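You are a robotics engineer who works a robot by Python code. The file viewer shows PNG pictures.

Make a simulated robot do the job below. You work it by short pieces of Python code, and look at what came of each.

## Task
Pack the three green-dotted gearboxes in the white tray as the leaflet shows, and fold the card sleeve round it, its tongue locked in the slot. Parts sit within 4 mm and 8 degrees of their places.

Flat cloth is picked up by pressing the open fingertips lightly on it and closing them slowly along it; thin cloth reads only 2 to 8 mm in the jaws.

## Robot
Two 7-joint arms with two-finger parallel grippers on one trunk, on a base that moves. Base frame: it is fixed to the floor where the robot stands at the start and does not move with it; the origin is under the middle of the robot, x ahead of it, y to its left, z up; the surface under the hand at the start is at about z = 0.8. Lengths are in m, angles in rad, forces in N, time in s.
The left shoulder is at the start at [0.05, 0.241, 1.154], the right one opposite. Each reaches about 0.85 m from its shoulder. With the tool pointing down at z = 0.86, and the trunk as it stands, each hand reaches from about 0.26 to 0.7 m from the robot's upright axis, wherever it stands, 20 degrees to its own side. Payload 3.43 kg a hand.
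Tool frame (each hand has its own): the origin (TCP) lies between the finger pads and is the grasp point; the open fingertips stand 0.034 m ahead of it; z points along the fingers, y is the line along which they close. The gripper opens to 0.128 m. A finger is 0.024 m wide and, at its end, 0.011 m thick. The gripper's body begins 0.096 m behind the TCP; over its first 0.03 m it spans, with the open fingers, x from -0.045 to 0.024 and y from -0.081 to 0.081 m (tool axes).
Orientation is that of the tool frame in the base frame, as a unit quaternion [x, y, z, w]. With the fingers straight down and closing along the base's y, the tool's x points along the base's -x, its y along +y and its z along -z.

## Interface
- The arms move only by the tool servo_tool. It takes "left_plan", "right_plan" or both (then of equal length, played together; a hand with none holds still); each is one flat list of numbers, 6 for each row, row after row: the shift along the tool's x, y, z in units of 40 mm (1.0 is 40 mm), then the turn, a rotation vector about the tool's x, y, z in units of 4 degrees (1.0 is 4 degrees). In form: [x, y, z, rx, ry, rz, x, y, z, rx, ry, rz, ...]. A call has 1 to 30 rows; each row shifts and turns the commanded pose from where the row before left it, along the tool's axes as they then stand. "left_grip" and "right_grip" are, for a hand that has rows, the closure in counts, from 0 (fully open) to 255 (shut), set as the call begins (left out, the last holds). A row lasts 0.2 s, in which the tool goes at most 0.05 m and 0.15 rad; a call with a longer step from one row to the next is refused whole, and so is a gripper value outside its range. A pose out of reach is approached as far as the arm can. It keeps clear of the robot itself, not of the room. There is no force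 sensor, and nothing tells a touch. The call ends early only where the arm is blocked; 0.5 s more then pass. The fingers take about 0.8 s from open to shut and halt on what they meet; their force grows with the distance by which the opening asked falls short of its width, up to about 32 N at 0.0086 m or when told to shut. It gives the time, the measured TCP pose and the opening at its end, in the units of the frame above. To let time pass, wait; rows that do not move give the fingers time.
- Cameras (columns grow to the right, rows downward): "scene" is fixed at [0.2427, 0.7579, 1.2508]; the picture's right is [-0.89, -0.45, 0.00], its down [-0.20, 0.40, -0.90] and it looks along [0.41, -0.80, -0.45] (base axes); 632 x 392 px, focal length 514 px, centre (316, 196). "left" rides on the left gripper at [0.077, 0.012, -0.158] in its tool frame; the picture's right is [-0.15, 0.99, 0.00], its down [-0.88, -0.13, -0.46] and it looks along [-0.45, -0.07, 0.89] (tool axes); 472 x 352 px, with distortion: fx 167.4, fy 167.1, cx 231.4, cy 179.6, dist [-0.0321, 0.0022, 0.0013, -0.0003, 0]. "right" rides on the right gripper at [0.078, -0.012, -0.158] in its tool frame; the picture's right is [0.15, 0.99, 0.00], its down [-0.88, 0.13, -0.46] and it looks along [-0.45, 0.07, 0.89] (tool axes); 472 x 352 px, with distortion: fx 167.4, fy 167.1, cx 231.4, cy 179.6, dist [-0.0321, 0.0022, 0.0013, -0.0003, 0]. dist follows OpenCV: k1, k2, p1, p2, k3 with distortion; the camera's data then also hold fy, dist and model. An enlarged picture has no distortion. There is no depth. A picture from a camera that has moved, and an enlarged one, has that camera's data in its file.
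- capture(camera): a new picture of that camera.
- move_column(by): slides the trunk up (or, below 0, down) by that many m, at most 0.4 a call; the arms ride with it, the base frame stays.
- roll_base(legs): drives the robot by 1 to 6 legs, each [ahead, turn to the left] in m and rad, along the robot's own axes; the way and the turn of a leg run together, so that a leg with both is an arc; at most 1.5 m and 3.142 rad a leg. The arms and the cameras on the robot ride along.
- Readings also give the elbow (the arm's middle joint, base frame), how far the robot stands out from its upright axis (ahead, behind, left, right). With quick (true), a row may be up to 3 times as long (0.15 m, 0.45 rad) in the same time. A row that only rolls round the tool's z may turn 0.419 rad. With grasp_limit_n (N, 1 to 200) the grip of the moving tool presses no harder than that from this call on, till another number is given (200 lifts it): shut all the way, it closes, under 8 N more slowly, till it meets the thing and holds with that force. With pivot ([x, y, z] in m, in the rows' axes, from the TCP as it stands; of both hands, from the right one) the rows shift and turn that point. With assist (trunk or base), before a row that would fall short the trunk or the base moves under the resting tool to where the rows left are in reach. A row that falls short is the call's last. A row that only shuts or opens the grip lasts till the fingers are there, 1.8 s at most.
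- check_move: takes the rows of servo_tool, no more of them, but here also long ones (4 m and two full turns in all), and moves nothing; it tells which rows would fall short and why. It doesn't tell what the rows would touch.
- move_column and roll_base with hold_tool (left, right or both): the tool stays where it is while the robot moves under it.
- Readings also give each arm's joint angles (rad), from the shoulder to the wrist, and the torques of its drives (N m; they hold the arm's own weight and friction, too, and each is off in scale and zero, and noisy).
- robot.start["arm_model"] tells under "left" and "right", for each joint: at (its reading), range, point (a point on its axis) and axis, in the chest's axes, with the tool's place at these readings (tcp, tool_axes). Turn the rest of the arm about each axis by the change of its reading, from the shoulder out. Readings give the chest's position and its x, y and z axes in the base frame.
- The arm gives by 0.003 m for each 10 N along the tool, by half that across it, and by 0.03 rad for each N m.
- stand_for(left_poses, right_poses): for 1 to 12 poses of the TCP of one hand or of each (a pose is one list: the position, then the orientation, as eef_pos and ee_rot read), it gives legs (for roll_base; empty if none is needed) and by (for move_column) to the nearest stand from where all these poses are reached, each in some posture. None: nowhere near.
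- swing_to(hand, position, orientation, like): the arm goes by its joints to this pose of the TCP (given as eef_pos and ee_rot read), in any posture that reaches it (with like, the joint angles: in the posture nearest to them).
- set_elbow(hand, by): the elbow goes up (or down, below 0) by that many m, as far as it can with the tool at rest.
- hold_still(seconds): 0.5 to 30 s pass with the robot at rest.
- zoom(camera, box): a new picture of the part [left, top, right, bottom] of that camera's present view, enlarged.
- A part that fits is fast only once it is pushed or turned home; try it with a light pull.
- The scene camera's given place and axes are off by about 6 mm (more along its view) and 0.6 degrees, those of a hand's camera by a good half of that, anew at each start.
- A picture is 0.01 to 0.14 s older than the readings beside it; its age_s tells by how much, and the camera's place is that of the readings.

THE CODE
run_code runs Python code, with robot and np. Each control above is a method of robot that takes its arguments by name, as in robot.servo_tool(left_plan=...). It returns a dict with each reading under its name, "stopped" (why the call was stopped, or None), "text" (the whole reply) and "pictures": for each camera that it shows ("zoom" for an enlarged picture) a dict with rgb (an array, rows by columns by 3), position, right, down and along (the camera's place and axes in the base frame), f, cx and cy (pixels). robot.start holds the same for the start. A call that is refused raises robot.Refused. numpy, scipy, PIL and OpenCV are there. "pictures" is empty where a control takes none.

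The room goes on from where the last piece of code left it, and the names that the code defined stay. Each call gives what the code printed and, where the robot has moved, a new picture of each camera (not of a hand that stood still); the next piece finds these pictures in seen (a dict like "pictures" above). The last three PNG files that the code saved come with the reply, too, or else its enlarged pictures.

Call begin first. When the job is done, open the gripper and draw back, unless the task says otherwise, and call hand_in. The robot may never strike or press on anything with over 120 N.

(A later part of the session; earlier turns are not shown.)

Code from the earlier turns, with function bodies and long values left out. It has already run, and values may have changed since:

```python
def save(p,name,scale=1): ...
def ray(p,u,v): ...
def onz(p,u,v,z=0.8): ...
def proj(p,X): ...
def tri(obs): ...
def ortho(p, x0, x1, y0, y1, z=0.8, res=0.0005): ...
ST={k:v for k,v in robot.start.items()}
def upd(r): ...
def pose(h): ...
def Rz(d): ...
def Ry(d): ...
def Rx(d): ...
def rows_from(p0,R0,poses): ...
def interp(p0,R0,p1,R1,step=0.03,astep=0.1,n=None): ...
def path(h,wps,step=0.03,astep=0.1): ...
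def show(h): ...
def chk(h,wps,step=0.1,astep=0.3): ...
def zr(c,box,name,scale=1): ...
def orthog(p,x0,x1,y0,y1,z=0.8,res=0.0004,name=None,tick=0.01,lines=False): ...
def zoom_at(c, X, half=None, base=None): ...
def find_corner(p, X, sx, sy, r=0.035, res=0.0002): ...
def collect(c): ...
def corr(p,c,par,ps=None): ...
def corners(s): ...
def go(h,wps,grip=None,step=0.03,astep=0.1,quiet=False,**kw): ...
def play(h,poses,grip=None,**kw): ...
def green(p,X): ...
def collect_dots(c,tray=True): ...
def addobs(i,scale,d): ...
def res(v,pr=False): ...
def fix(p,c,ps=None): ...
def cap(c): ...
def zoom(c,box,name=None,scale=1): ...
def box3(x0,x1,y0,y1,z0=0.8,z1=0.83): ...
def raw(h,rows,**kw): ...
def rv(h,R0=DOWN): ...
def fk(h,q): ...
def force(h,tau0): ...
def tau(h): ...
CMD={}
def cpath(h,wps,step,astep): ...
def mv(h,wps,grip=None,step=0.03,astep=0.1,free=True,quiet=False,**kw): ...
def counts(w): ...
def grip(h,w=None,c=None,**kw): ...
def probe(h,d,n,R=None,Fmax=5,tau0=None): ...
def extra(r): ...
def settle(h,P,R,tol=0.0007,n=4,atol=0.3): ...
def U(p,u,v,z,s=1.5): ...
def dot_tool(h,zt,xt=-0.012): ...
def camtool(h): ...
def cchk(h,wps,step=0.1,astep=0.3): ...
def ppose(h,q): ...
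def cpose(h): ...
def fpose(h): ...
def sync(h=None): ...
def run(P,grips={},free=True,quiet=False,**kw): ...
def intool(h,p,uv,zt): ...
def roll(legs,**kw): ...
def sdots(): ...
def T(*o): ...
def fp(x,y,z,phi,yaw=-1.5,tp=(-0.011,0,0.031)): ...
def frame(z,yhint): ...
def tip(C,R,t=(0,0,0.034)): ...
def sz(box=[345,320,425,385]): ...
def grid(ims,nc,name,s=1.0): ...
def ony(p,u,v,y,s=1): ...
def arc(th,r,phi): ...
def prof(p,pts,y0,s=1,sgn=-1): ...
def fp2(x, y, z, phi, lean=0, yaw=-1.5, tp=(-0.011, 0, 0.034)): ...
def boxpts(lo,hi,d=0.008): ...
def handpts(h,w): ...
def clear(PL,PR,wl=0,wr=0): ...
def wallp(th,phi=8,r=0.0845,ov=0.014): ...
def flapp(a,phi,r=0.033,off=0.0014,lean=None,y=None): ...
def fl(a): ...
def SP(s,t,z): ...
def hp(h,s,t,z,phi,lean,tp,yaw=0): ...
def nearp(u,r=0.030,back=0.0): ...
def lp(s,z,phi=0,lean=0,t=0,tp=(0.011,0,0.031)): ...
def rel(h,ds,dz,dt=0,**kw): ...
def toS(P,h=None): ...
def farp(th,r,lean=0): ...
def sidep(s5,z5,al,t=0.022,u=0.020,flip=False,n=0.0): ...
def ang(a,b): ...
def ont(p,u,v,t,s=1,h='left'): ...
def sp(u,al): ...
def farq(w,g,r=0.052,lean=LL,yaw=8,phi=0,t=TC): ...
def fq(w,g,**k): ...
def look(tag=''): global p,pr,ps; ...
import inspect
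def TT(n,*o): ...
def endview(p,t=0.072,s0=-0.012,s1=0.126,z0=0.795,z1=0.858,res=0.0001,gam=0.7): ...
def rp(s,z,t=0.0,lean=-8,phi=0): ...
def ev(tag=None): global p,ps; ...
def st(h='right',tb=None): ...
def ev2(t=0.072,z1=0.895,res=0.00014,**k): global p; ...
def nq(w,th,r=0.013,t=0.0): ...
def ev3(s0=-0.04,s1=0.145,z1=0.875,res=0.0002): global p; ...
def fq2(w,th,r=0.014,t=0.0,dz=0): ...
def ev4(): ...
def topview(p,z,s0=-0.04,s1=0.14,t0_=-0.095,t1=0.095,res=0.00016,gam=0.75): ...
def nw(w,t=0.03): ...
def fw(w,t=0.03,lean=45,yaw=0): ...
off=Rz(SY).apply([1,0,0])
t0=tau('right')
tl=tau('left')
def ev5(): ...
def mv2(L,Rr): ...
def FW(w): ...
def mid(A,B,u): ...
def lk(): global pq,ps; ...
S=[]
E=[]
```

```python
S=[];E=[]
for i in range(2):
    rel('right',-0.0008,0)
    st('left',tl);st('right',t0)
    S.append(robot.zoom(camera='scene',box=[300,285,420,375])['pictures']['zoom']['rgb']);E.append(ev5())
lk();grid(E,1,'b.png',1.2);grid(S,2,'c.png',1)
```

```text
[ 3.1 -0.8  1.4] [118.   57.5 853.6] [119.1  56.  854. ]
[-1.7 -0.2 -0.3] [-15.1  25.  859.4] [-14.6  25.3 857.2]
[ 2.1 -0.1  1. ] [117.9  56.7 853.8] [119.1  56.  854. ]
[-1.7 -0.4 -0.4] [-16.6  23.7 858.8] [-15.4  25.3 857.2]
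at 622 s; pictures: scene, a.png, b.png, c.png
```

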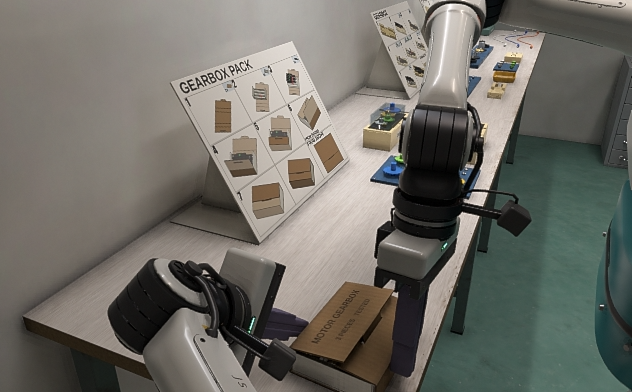

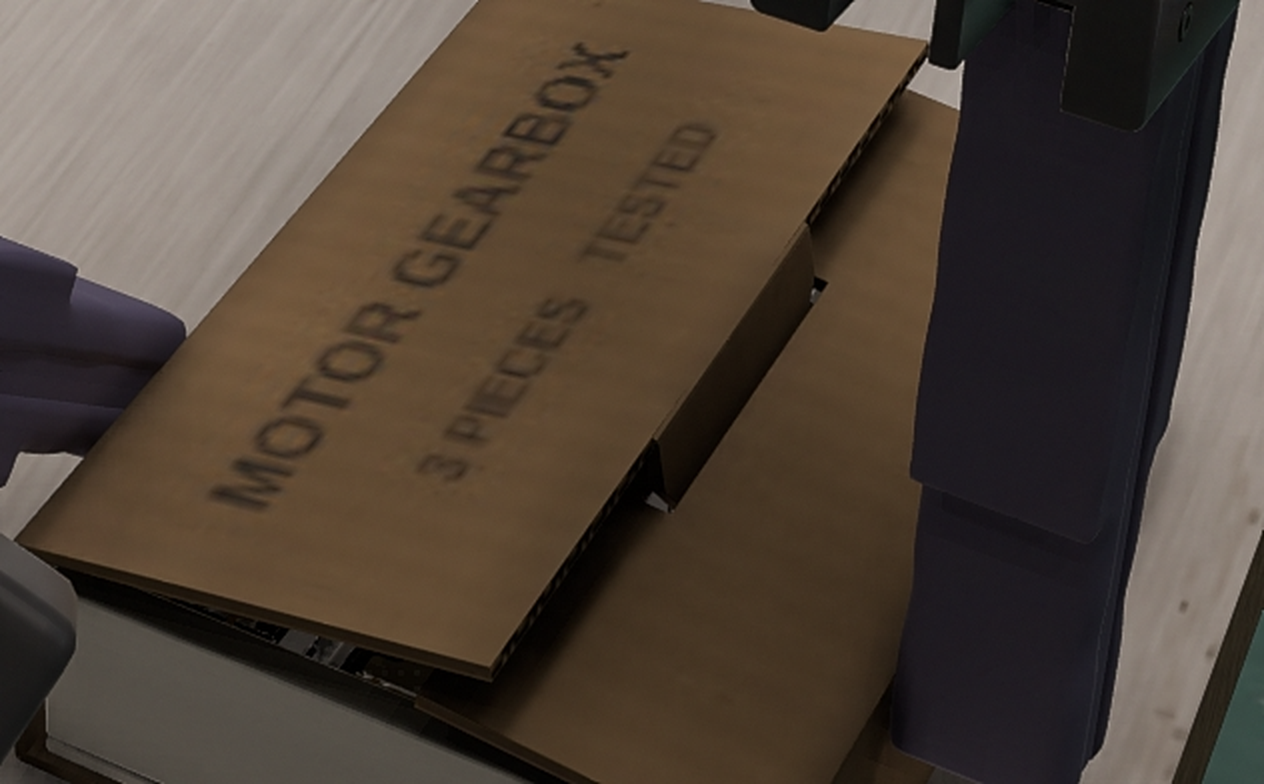

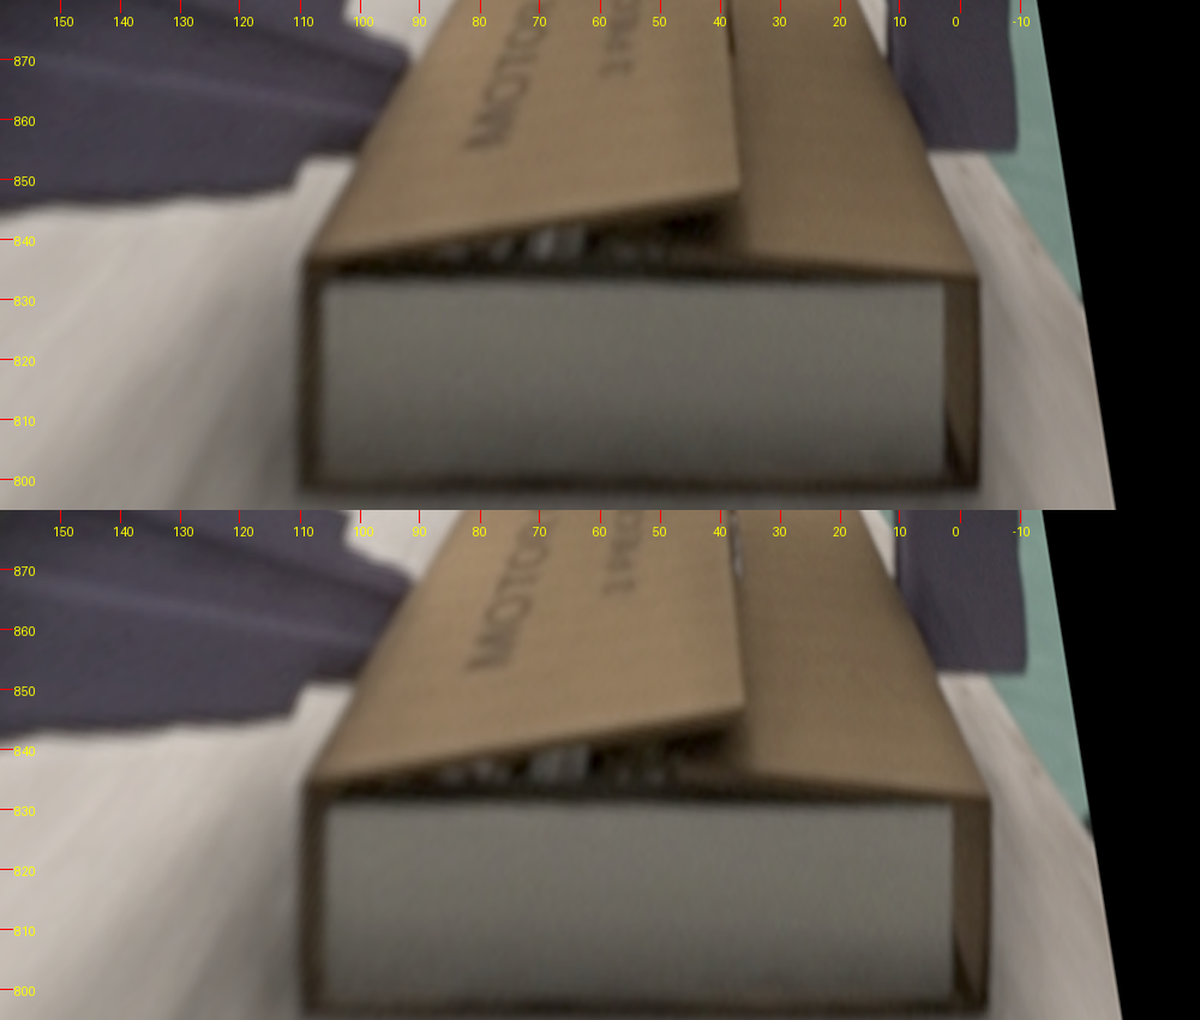

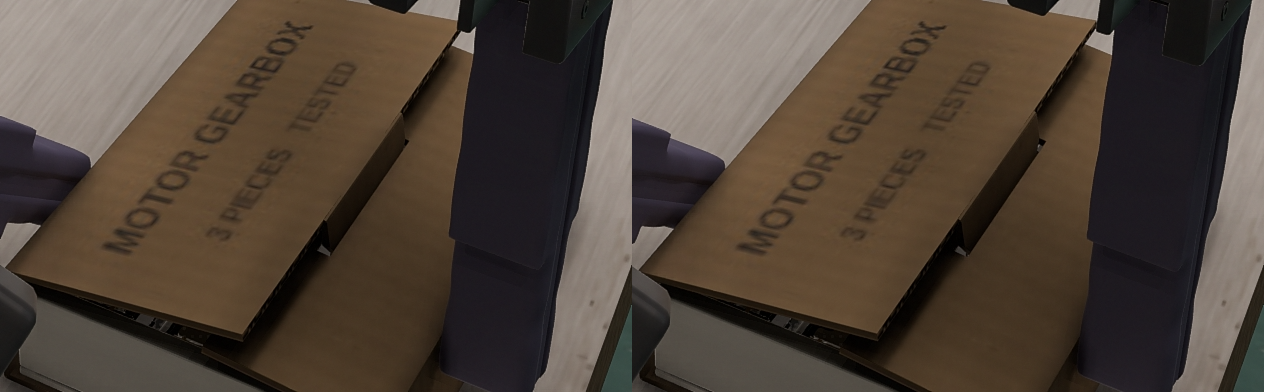

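```python
S=[];E=[]
for i in range(3):
    rel('right',-0.0014,0)
    st('left',tl);st('right',t0)
    S.append(robot.zoom(camera='scene',box=[300,285,420,375])['pictures']['zoom']['rgb']);E.append(ev5())
lk();grid(E,1,'b.png',1.0);grid(S,3,'c.png',1)
```

```text
[ 0.9 -0.5  0.1] [117.8  56.7 853.8] [119.1  56.  854. ]
[-1.  -0.7 -0.1] [-16.9  25.3 858.8] [-16.8  25.3 857.2]
[-0.   0.3  0.4] [117.7  56.7 853.8] [119.1  56.  854. ]
[-0.1  0.2 -1.1] [-18.9  25.1 856.8] [-18.2  25.3 857.2]
[-0.2  0.2 -0.1] [117.7  56.6 853.8] [119.1  56.  854. ]
[-0.1 -0.  -0.4] [-20.5  24.  858.9] [-19.6  25.3 857.2]
at 624 s; pictures: scene, right, a.png, b.png, c.png
```

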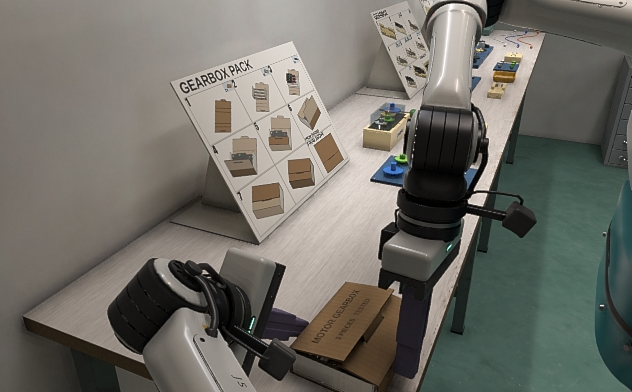

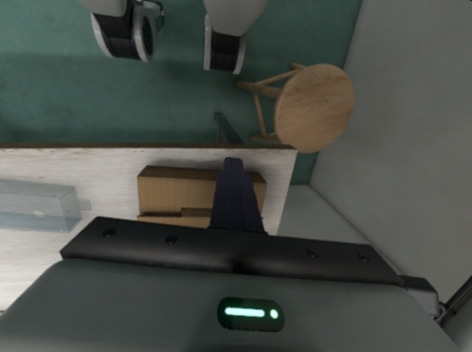

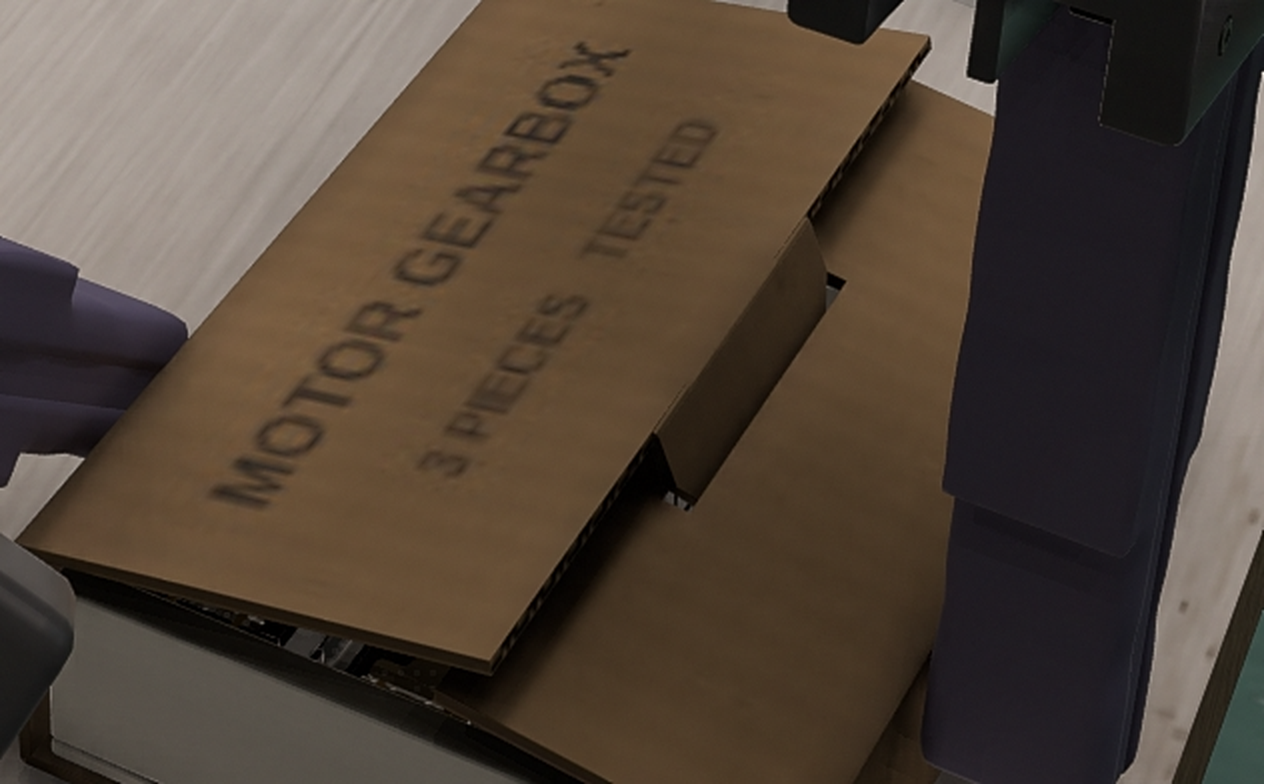

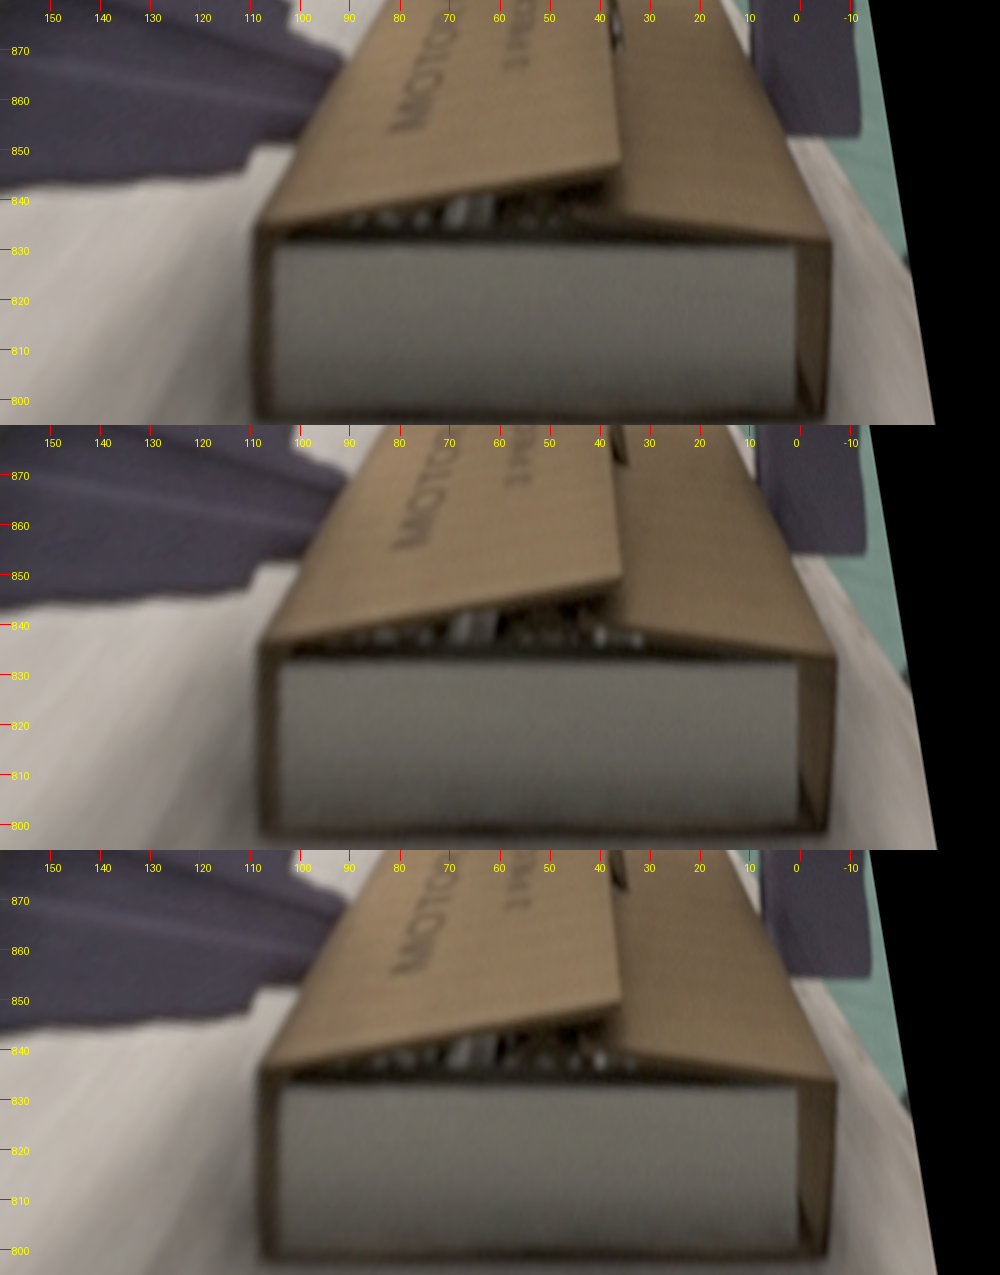

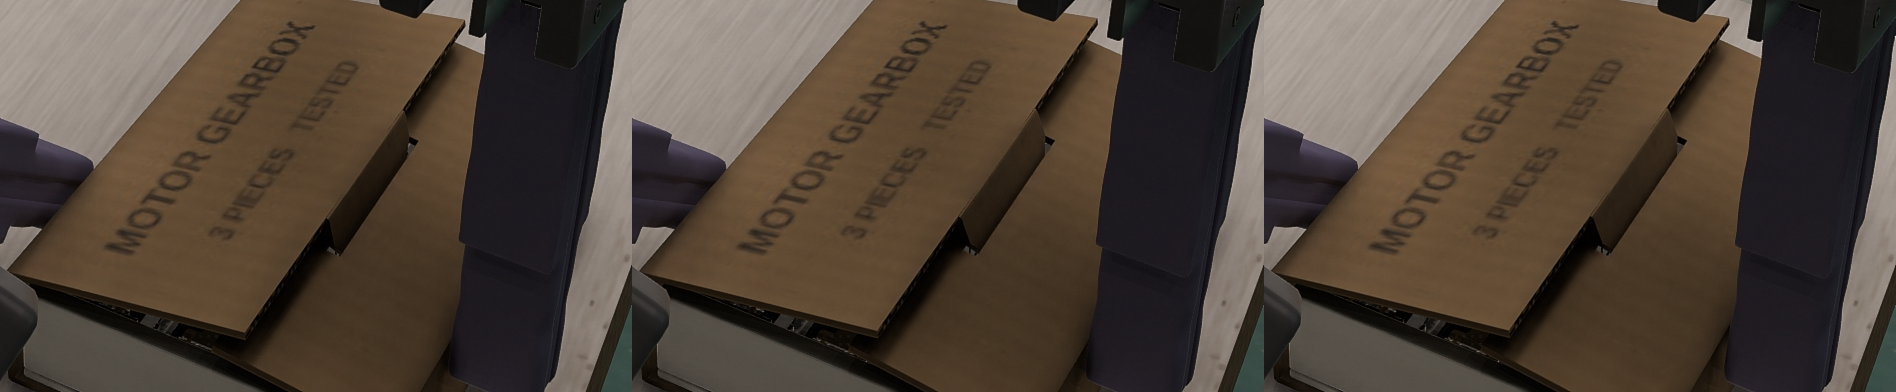

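```python
def sq(s,z,t=-0.035,lean=-22,yaw=90): return hp('right',s,t,z,0,lean,(0,0,0.034),yaw)
W=[(CMD['right'][0]-0.006*off,None),(CMD['right'][0]-0.008*off+[0,-0.02,0.05],None),rp(-0.01,0.90,t=-0.03),sq(0.052,0.90,t=-0.05),sq(0.052,0.87),sq(0.052,0.822)]
r=cchk('right',W)
path=cpath('right',W,0.02,0.1)
print([clear(CMD['left'],q,0,0.128 if i>len(path)-8 else 0) for i,q in enumerate(path)])
PLtop=hp('left',0.052,0.012,0.84,0,50,(0,0.008,0.034))
print(clear(PLtop,sq(0.052,0.822),0,0.112),ST['right_joint angles'])
```

```text
right hand would fall short: row 9, 10, 11 (row 9: joint 7 at its end (1 is at the shoulder); short by 0.005 m and 0.122 rad; another posture of the arm reaches the last pose; with assist the robot looks for a place from which the rows are in reach)
[0.065, 0.074, 0.075, 0.079, 0.081, 0.086, 0.094, 0.098, 0.103, 0.108, 0.113, 0.119, 0.116, 0.114, 0.111, 0.109, 0.107, 0.105, 0.104, 0.103, 0.101, 0.091, 0.089, 0.073, 0.058, 0.05, 0.047, 0.049]
0.053 [1.772, -0.091, -1.932, 1.778, -1.485, 1.03, -1.281]
at 624 s; pictures: scene
```

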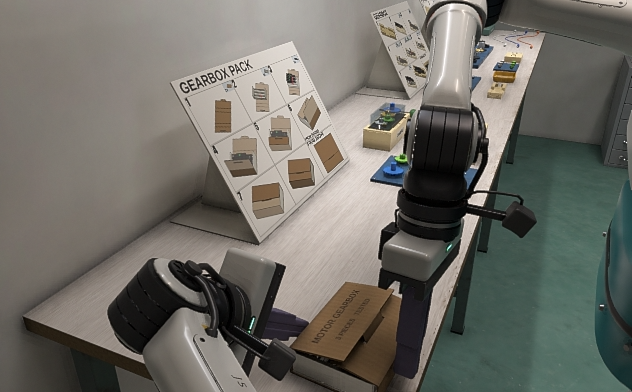

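```python
for yaw,lean in[(-90,-22),(-90,-30),(90,-10)]:
    k=dict(yaw=yaw,lean=lean)
    W=[(CMD['right'][0]-0.006*off,None),(CMD['right'][0]-0.008*off+[0,-0.02,0.05],None),rp(-0.01,0.90,t=-0.04),sq(0.052,0.90,t=-0.06,**k),sq(0.052,0.87,**k),sq(0.052,0.822,**k)]
    print(k);r=cchk('right',W)
    path=cpath('right',W,0.02,0.1)
    print(min([clear(CMD['left'],q,0,0.128 if i>len(path)-8 else 0) for i,q in enumerate(path)]),clear(PLtop,sq(0.052,0.822,**k),0,0.112))
```

```text
{'yaw': -90, 'lean': -22}
every row is in reach
0.047 0.053
{'yaw': -90, 'lean': -30}
every row is in reach
0.048 0.055
{'yaw': 90, 'lean': -10}
right hand would fall short: row 9, 10, 11 (row 9: joint 7 at its end (1 is at the shoulder); short by 0.004 m and 0.105 rad; another posture of the arm reaches the last pose; with assist the robot looks for a place from which the rows are in reach)
0.046 0.051
at 624 s; pictures: scene
```

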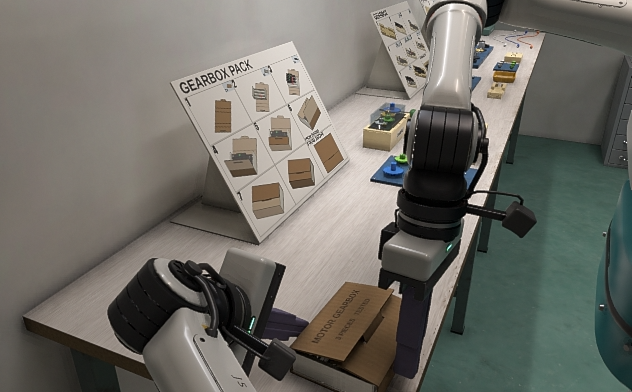

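```python
k=dict(yaw=-90,lean=-22)
mv('right',[(CMD['right'][0]-0.006*off,None,0.003),(CMD['right'][0]-0.008*off+[0,-0.02,0.05],None,0.015),rp(-0.01,0.90,t=-0.04)],quiet=True)
mv('right',[sq(0.052,0.90,t=-0.06,**k)],grip=0,quiet=True)
mv('right',[sq(0.0525,0.858,**k)],step=0.012)
mv('right',[sq(0.0525,0.856,**k)],step=0.012)
Bx=[SP(s,t,0.835) for s in(-0.03,0.135) for t in(-0.085,0.085)]
pr=zoom_at('right',Bx);save(pr,'c.png',2)
ps=zoom('scene',[280,250,430,392],'a.png',2)
save(ev3(s0=-0.03,s1=0.14,z1=0.92),'b.png',1.4);print(toS(pr['position']))
```

```text
right at [0.4152 0.2489 0.8903] err eef [ 0.  -1.8  0.8] cam [-0.9 -1.3  0.7] deg [ 0.   0.1 -0.1] grip 0.1279 t 630.7
right at [0.4154 0.2503 0.8872] err eef [-0.8 -0.5  0.9] cam [-0.2  0.2 -0.9] deg [-0.3 -0.1 -0.1] grip 0.1279 t 631.4
[ 0.0376 -0.0316  1.0581]
at 631 s; pictures: scene, right, c.png, a.png, b.png
```

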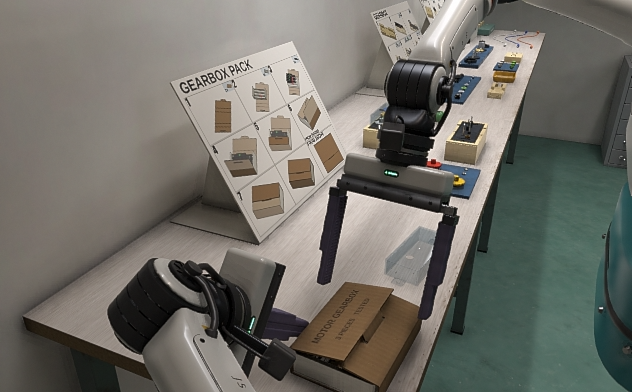

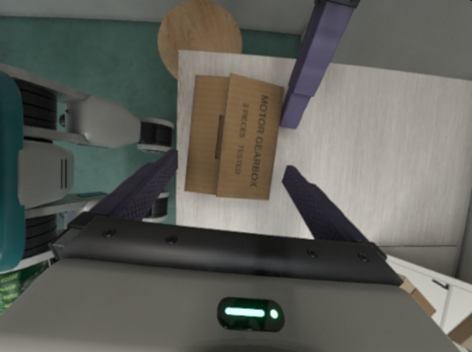

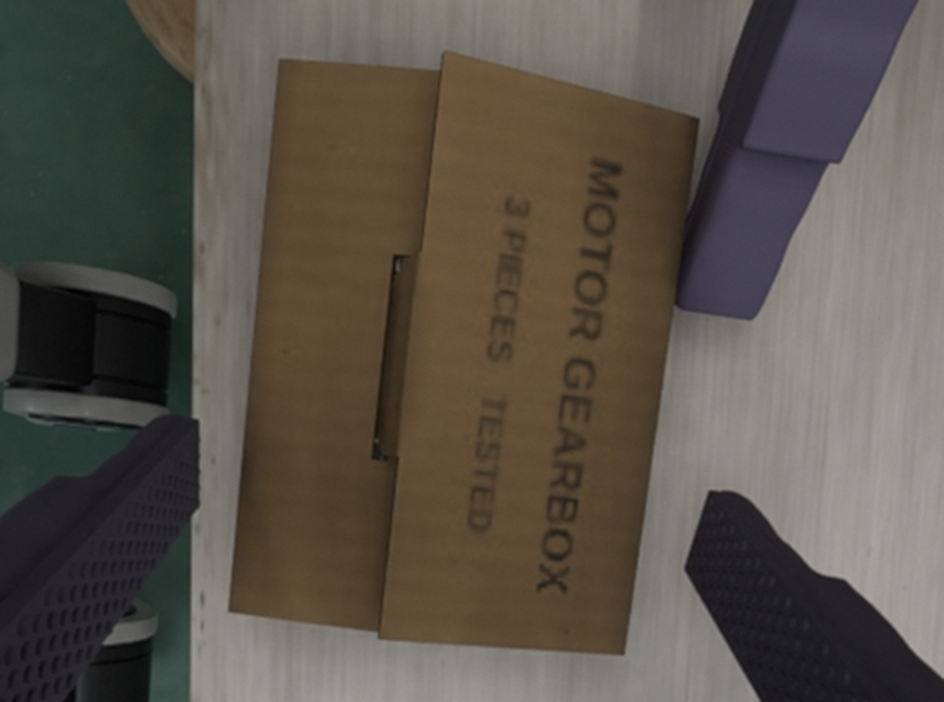

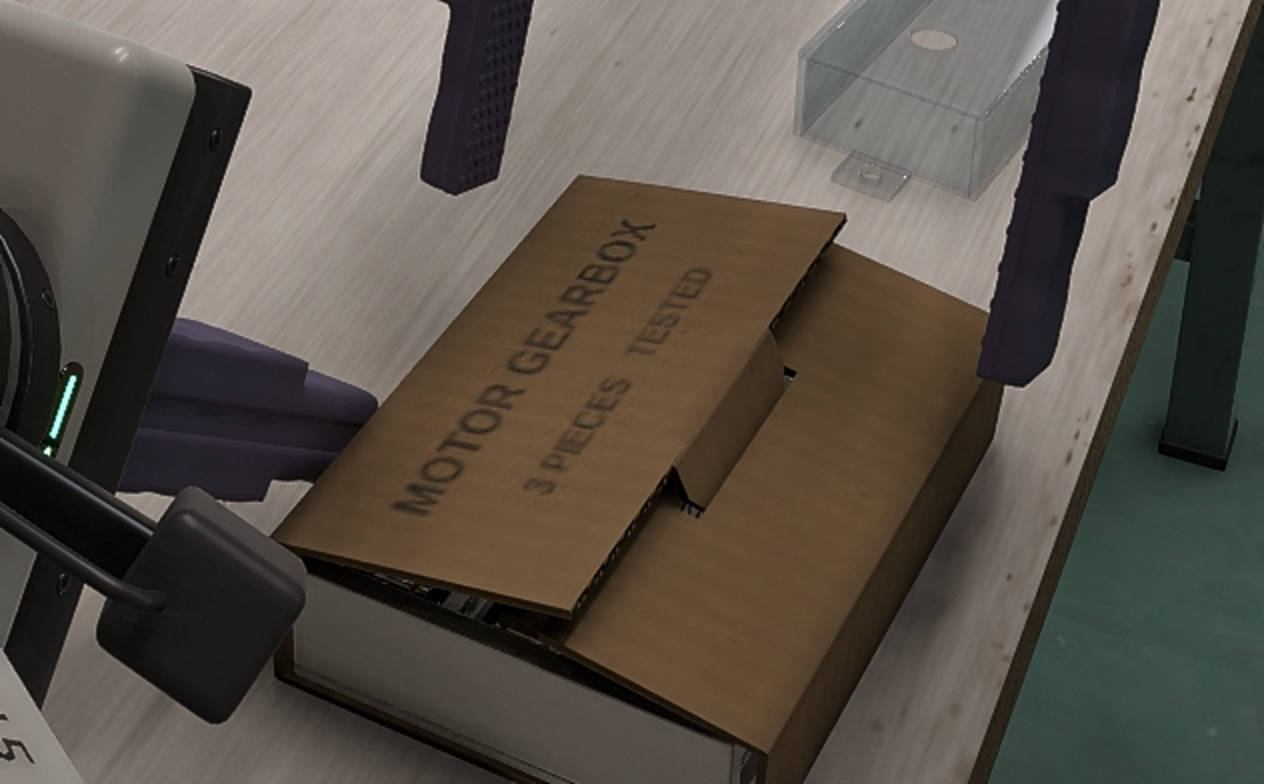

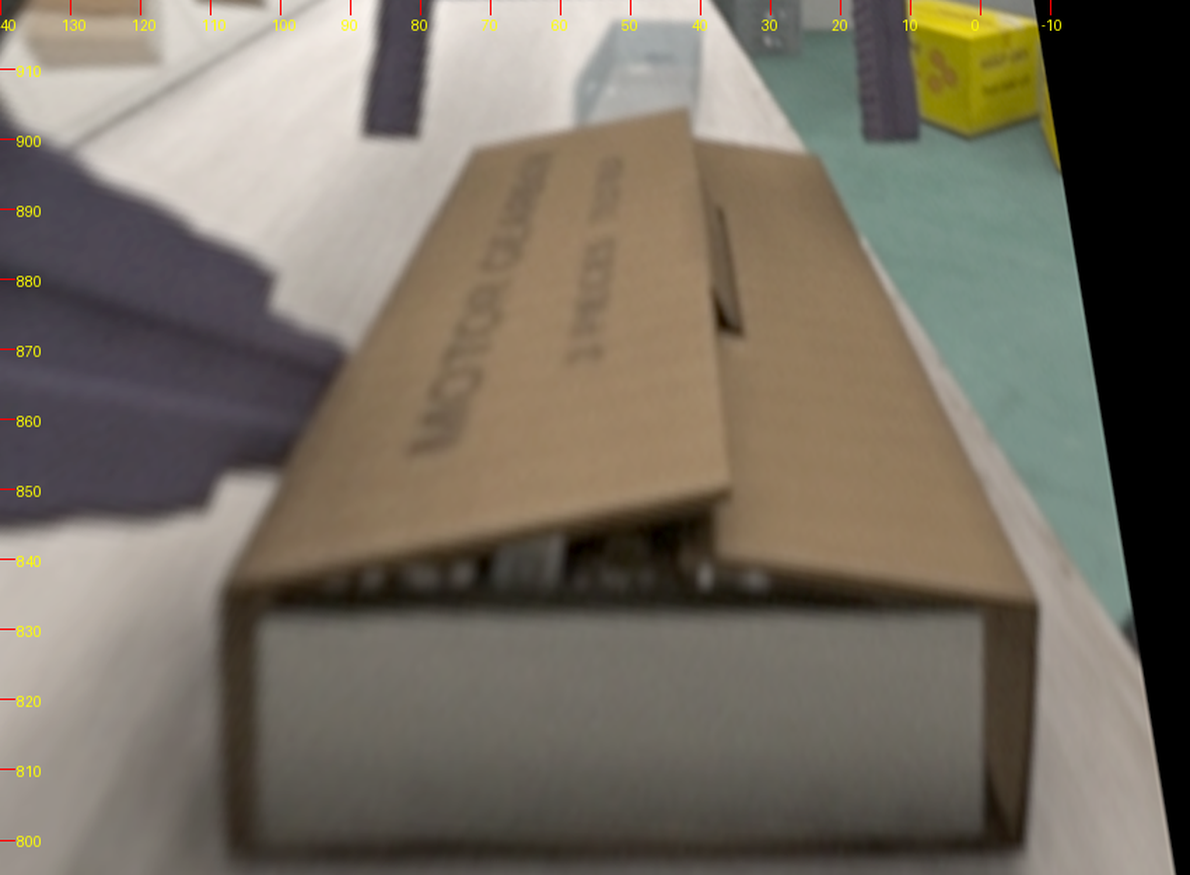

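```python
for n,u,v,z in[('near L',280,59,.8355),('near R',230,611,.8355),('far L',699,118,.838),('far R',625,654,.838),('nf',198,420,.8605),('nf',199,505,.8515),('ff',709,492,.8605),('ff',686,568,.8515)]:
    print(n,np.round(toS(U(pr,u,v,z,2))*1000,1))
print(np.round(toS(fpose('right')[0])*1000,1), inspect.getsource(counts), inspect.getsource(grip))
```

```text
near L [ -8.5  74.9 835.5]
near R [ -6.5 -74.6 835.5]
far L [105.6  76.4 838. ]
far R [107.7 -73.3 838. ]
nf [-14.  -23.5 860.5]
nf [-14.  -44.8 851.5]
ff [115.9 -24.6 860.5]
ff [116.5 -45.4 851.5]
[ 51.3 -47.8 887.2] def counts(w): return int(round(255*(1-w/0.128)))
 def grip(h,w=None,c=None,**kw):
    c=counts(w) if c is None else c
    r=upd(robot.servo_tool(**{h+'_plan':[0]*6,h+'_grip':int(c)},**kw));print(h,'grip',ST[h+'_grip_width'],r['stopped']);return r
at 631 s; pictures: none, as the robot has not moved
```

```python
P=sq(0.0528,0.823,**k);P=(P[0],Rz(0.8)*P[1])
mv('right',[P],step=0.008)
t0=tau('right')
grip('right',c=counts(0.1170));st('left',tl)
grip('right',c=counts(0.1125));st('left',tl);print(counts(0.1125))
def lk2():
    global ps,pr
    Bx=[SP(s,t,0.835) for s in(0.015,0.06) for t in(-0.04,0.04)]
    pr=zoom_at('right',Bx);save(pr,'c.png',2)
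    ps=zoom('scene',[300,285,420,375],'a.png',2)
    save(ev3(s0=-0.03,s1=0.14,z1=0.89),'b.png',1.5)
lk2()
```

```text
right at [0.4147 0.2505 0.8553] err eef [-0.9  0.   0.9] cam [-1.6  0.3  0.6] deg [0.1 0.1 0.1] grip 0.1279 t 632.7
right grip 0.117 None
[-0.5  0.5  0.4] [117.8  56.6 853.8] [119.1  56.  854. ]
right grip 0.1128 None
[-0.7  0.1  0.2] [117.7  56.6 853.8] [119.1  56.  854. ]
31
at 634 s; pictures: scene, right, c.png, a.png, b.png
```

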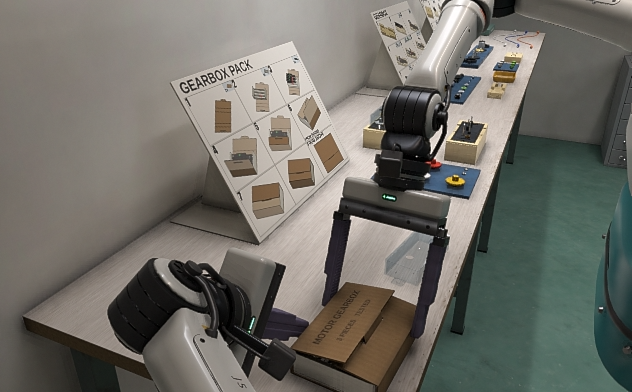

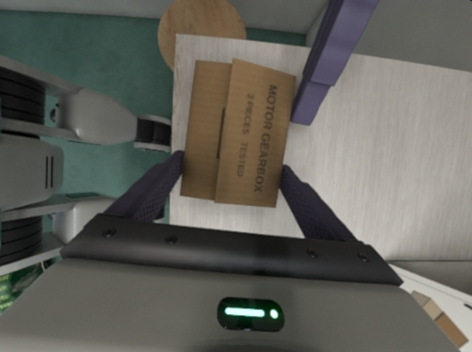

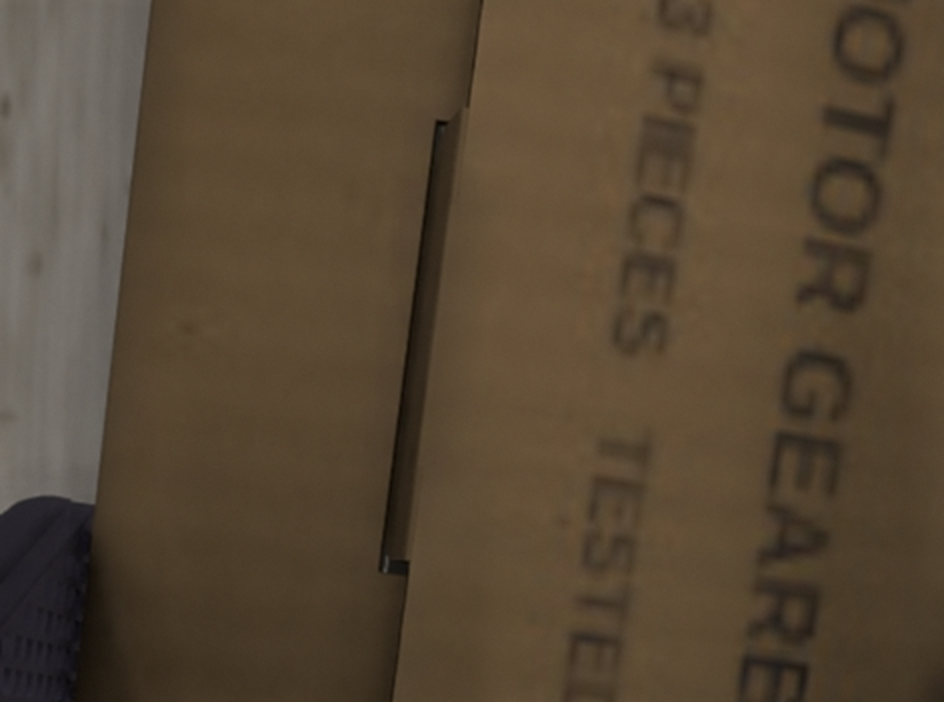

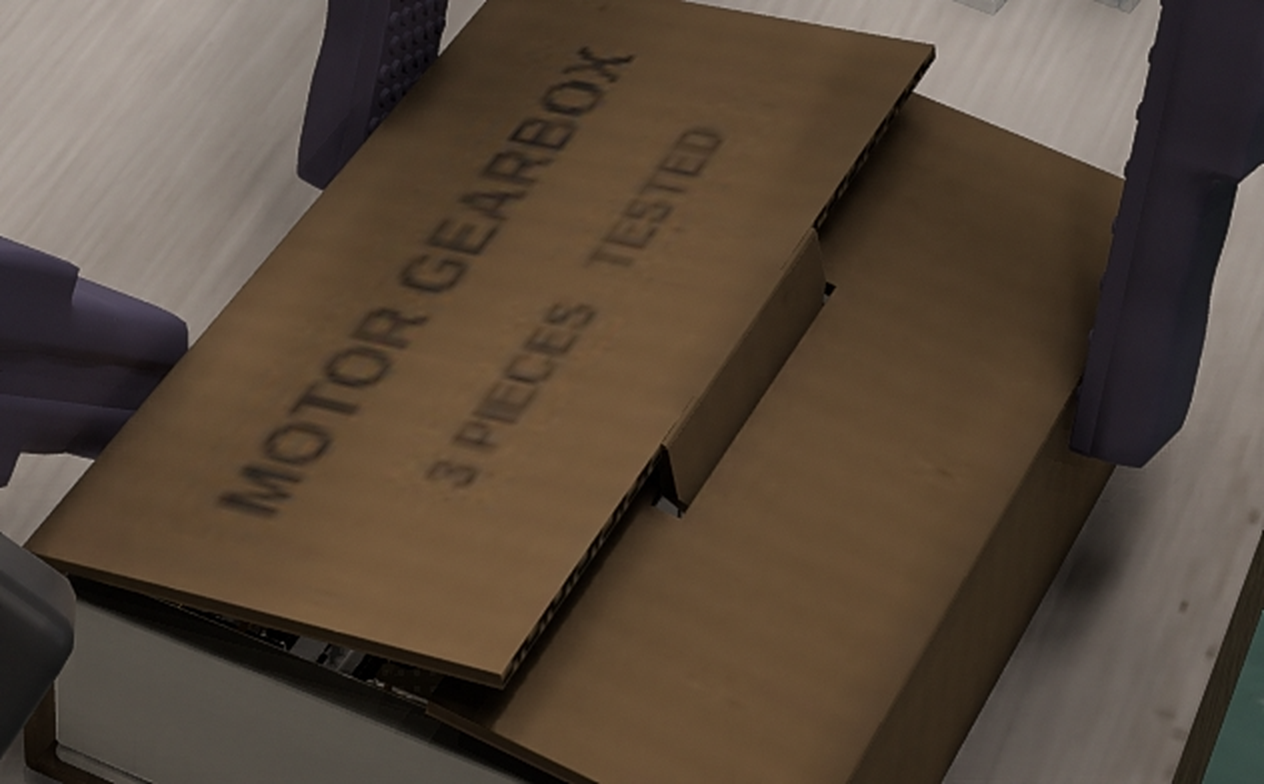

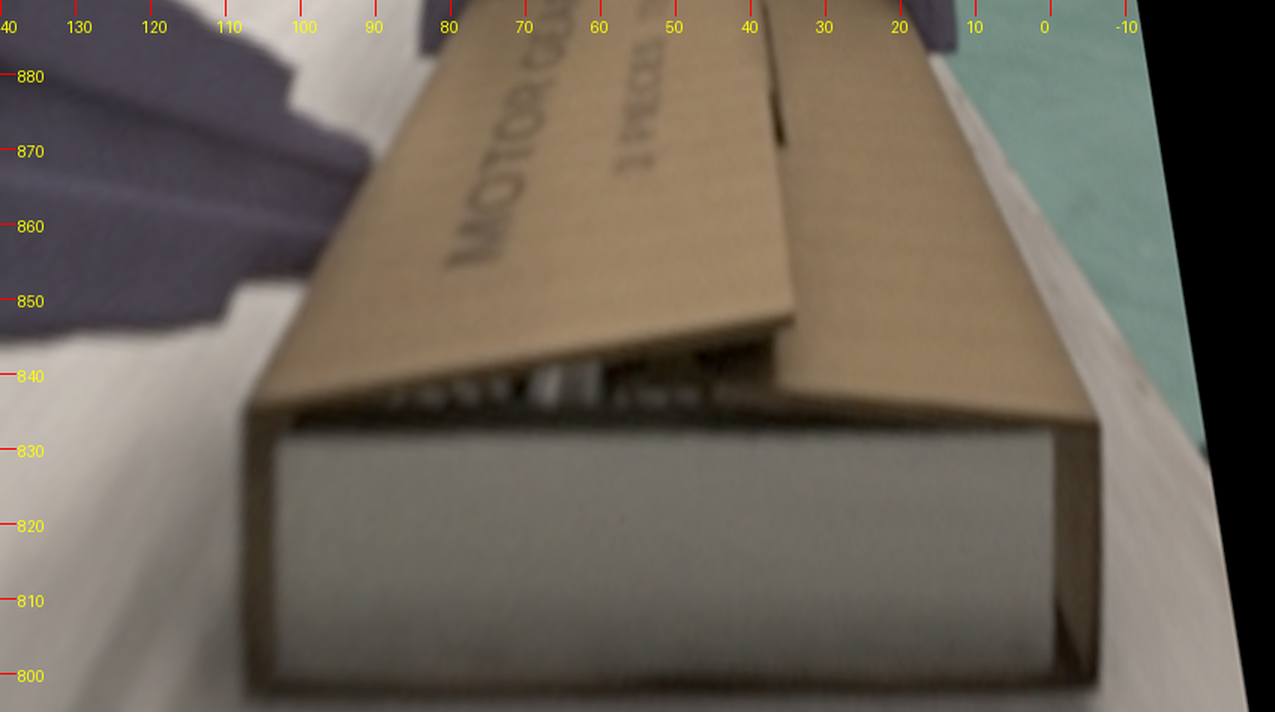

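```python
grip('right',c=34)
rel('right',0.001,0)
robot.hold_still(seconds=0.5)
lk2()
```

```text
right grip 0.1114 None
at 636 s; pictures: scene, c.png, a.png, b.png
```

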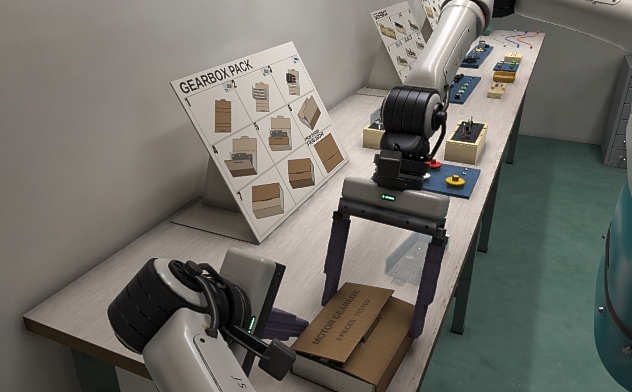

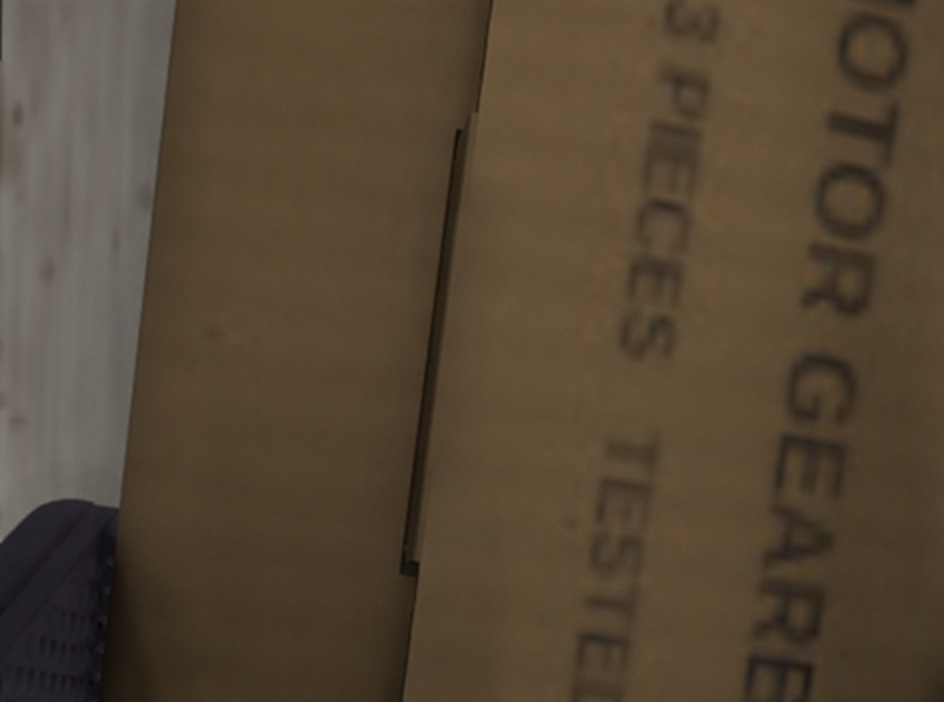

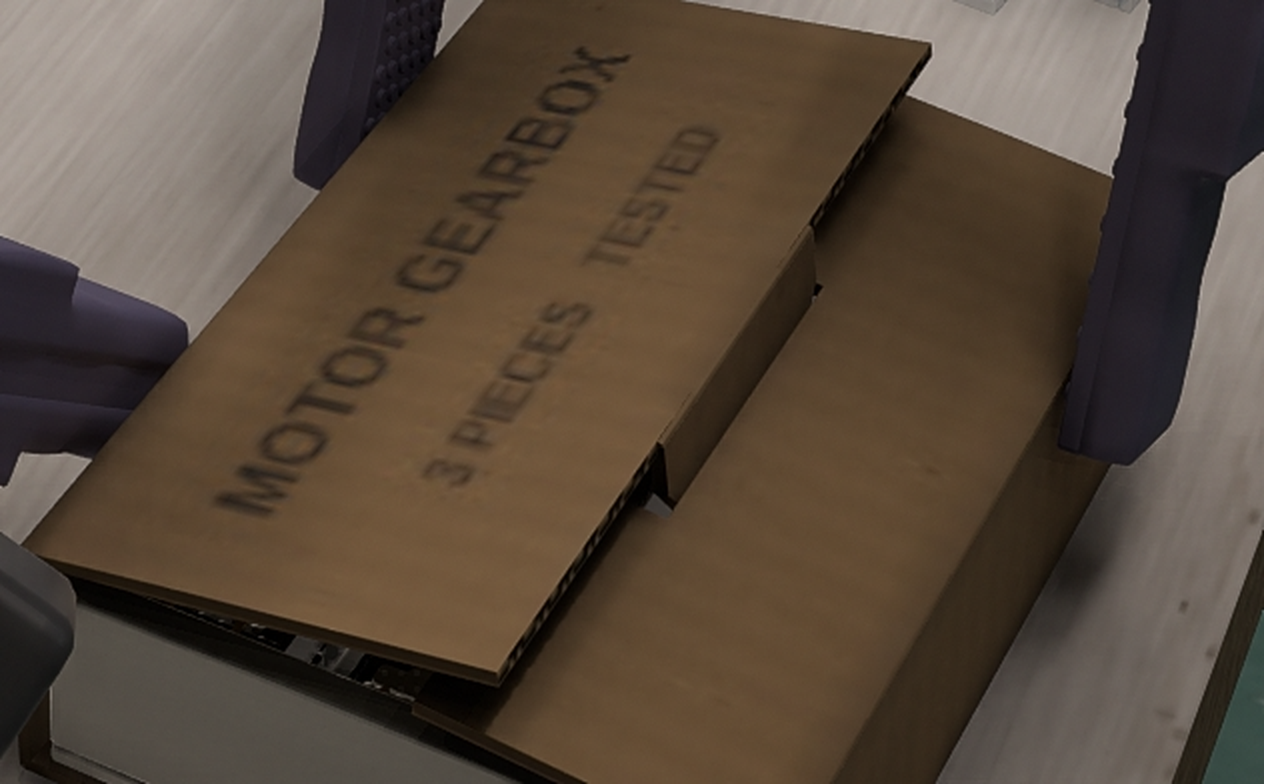

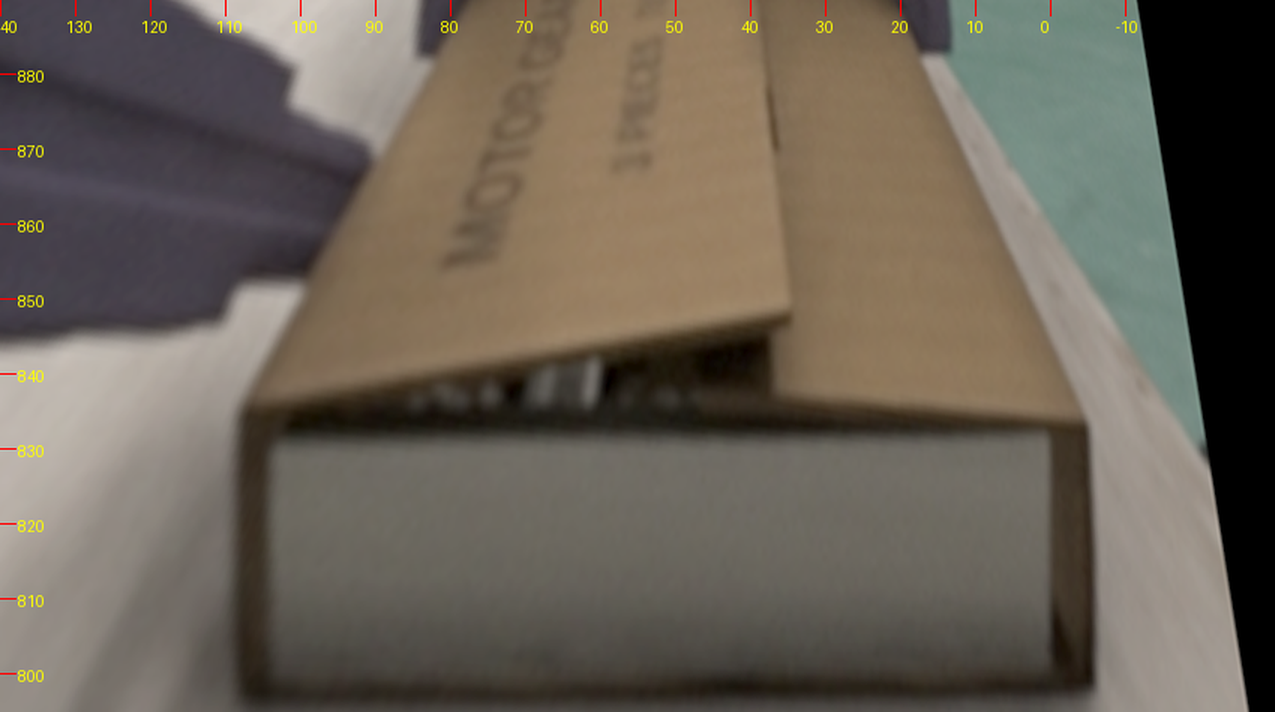

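```python
def lt(z,s=0.050,t=0.008): return hp('left',s,t,z,0,40,(0,0.008,0.034))
W=[(CMD['left'][0]+0.007*off,None,0.003),(CMD['left'][0]+0.009*off+[0,0.01,0.045],None,0.015),lt(0.872,s=0.06,t=0.02),lt(0.856)]
r=cchk('left',W+[lt(0.83)])
cl=[clear(q,CMD['right'],0,0.112) for q in cpath('left',W+[lt(0.83)],0.02,0.1)];print(min(cl))
if 'every row' in r['text'] and min(cl)>0.015:
    mv('left',W[:3],quiet=True);mv('left',W[3:],step=0.006)
    tl=tau('left');lk2()
```

```text
every row is in reach
0.028
left at [0.4198 0.3226 0.8888] err eef [0.9 0.5 2.1] cam [1.8 1.1 1.4] deg [ 0.3  0.2 -0.1] grip 0.0 t 639.6
at 640 s; pictures: scene, left, c.png, a.png, b.png
```

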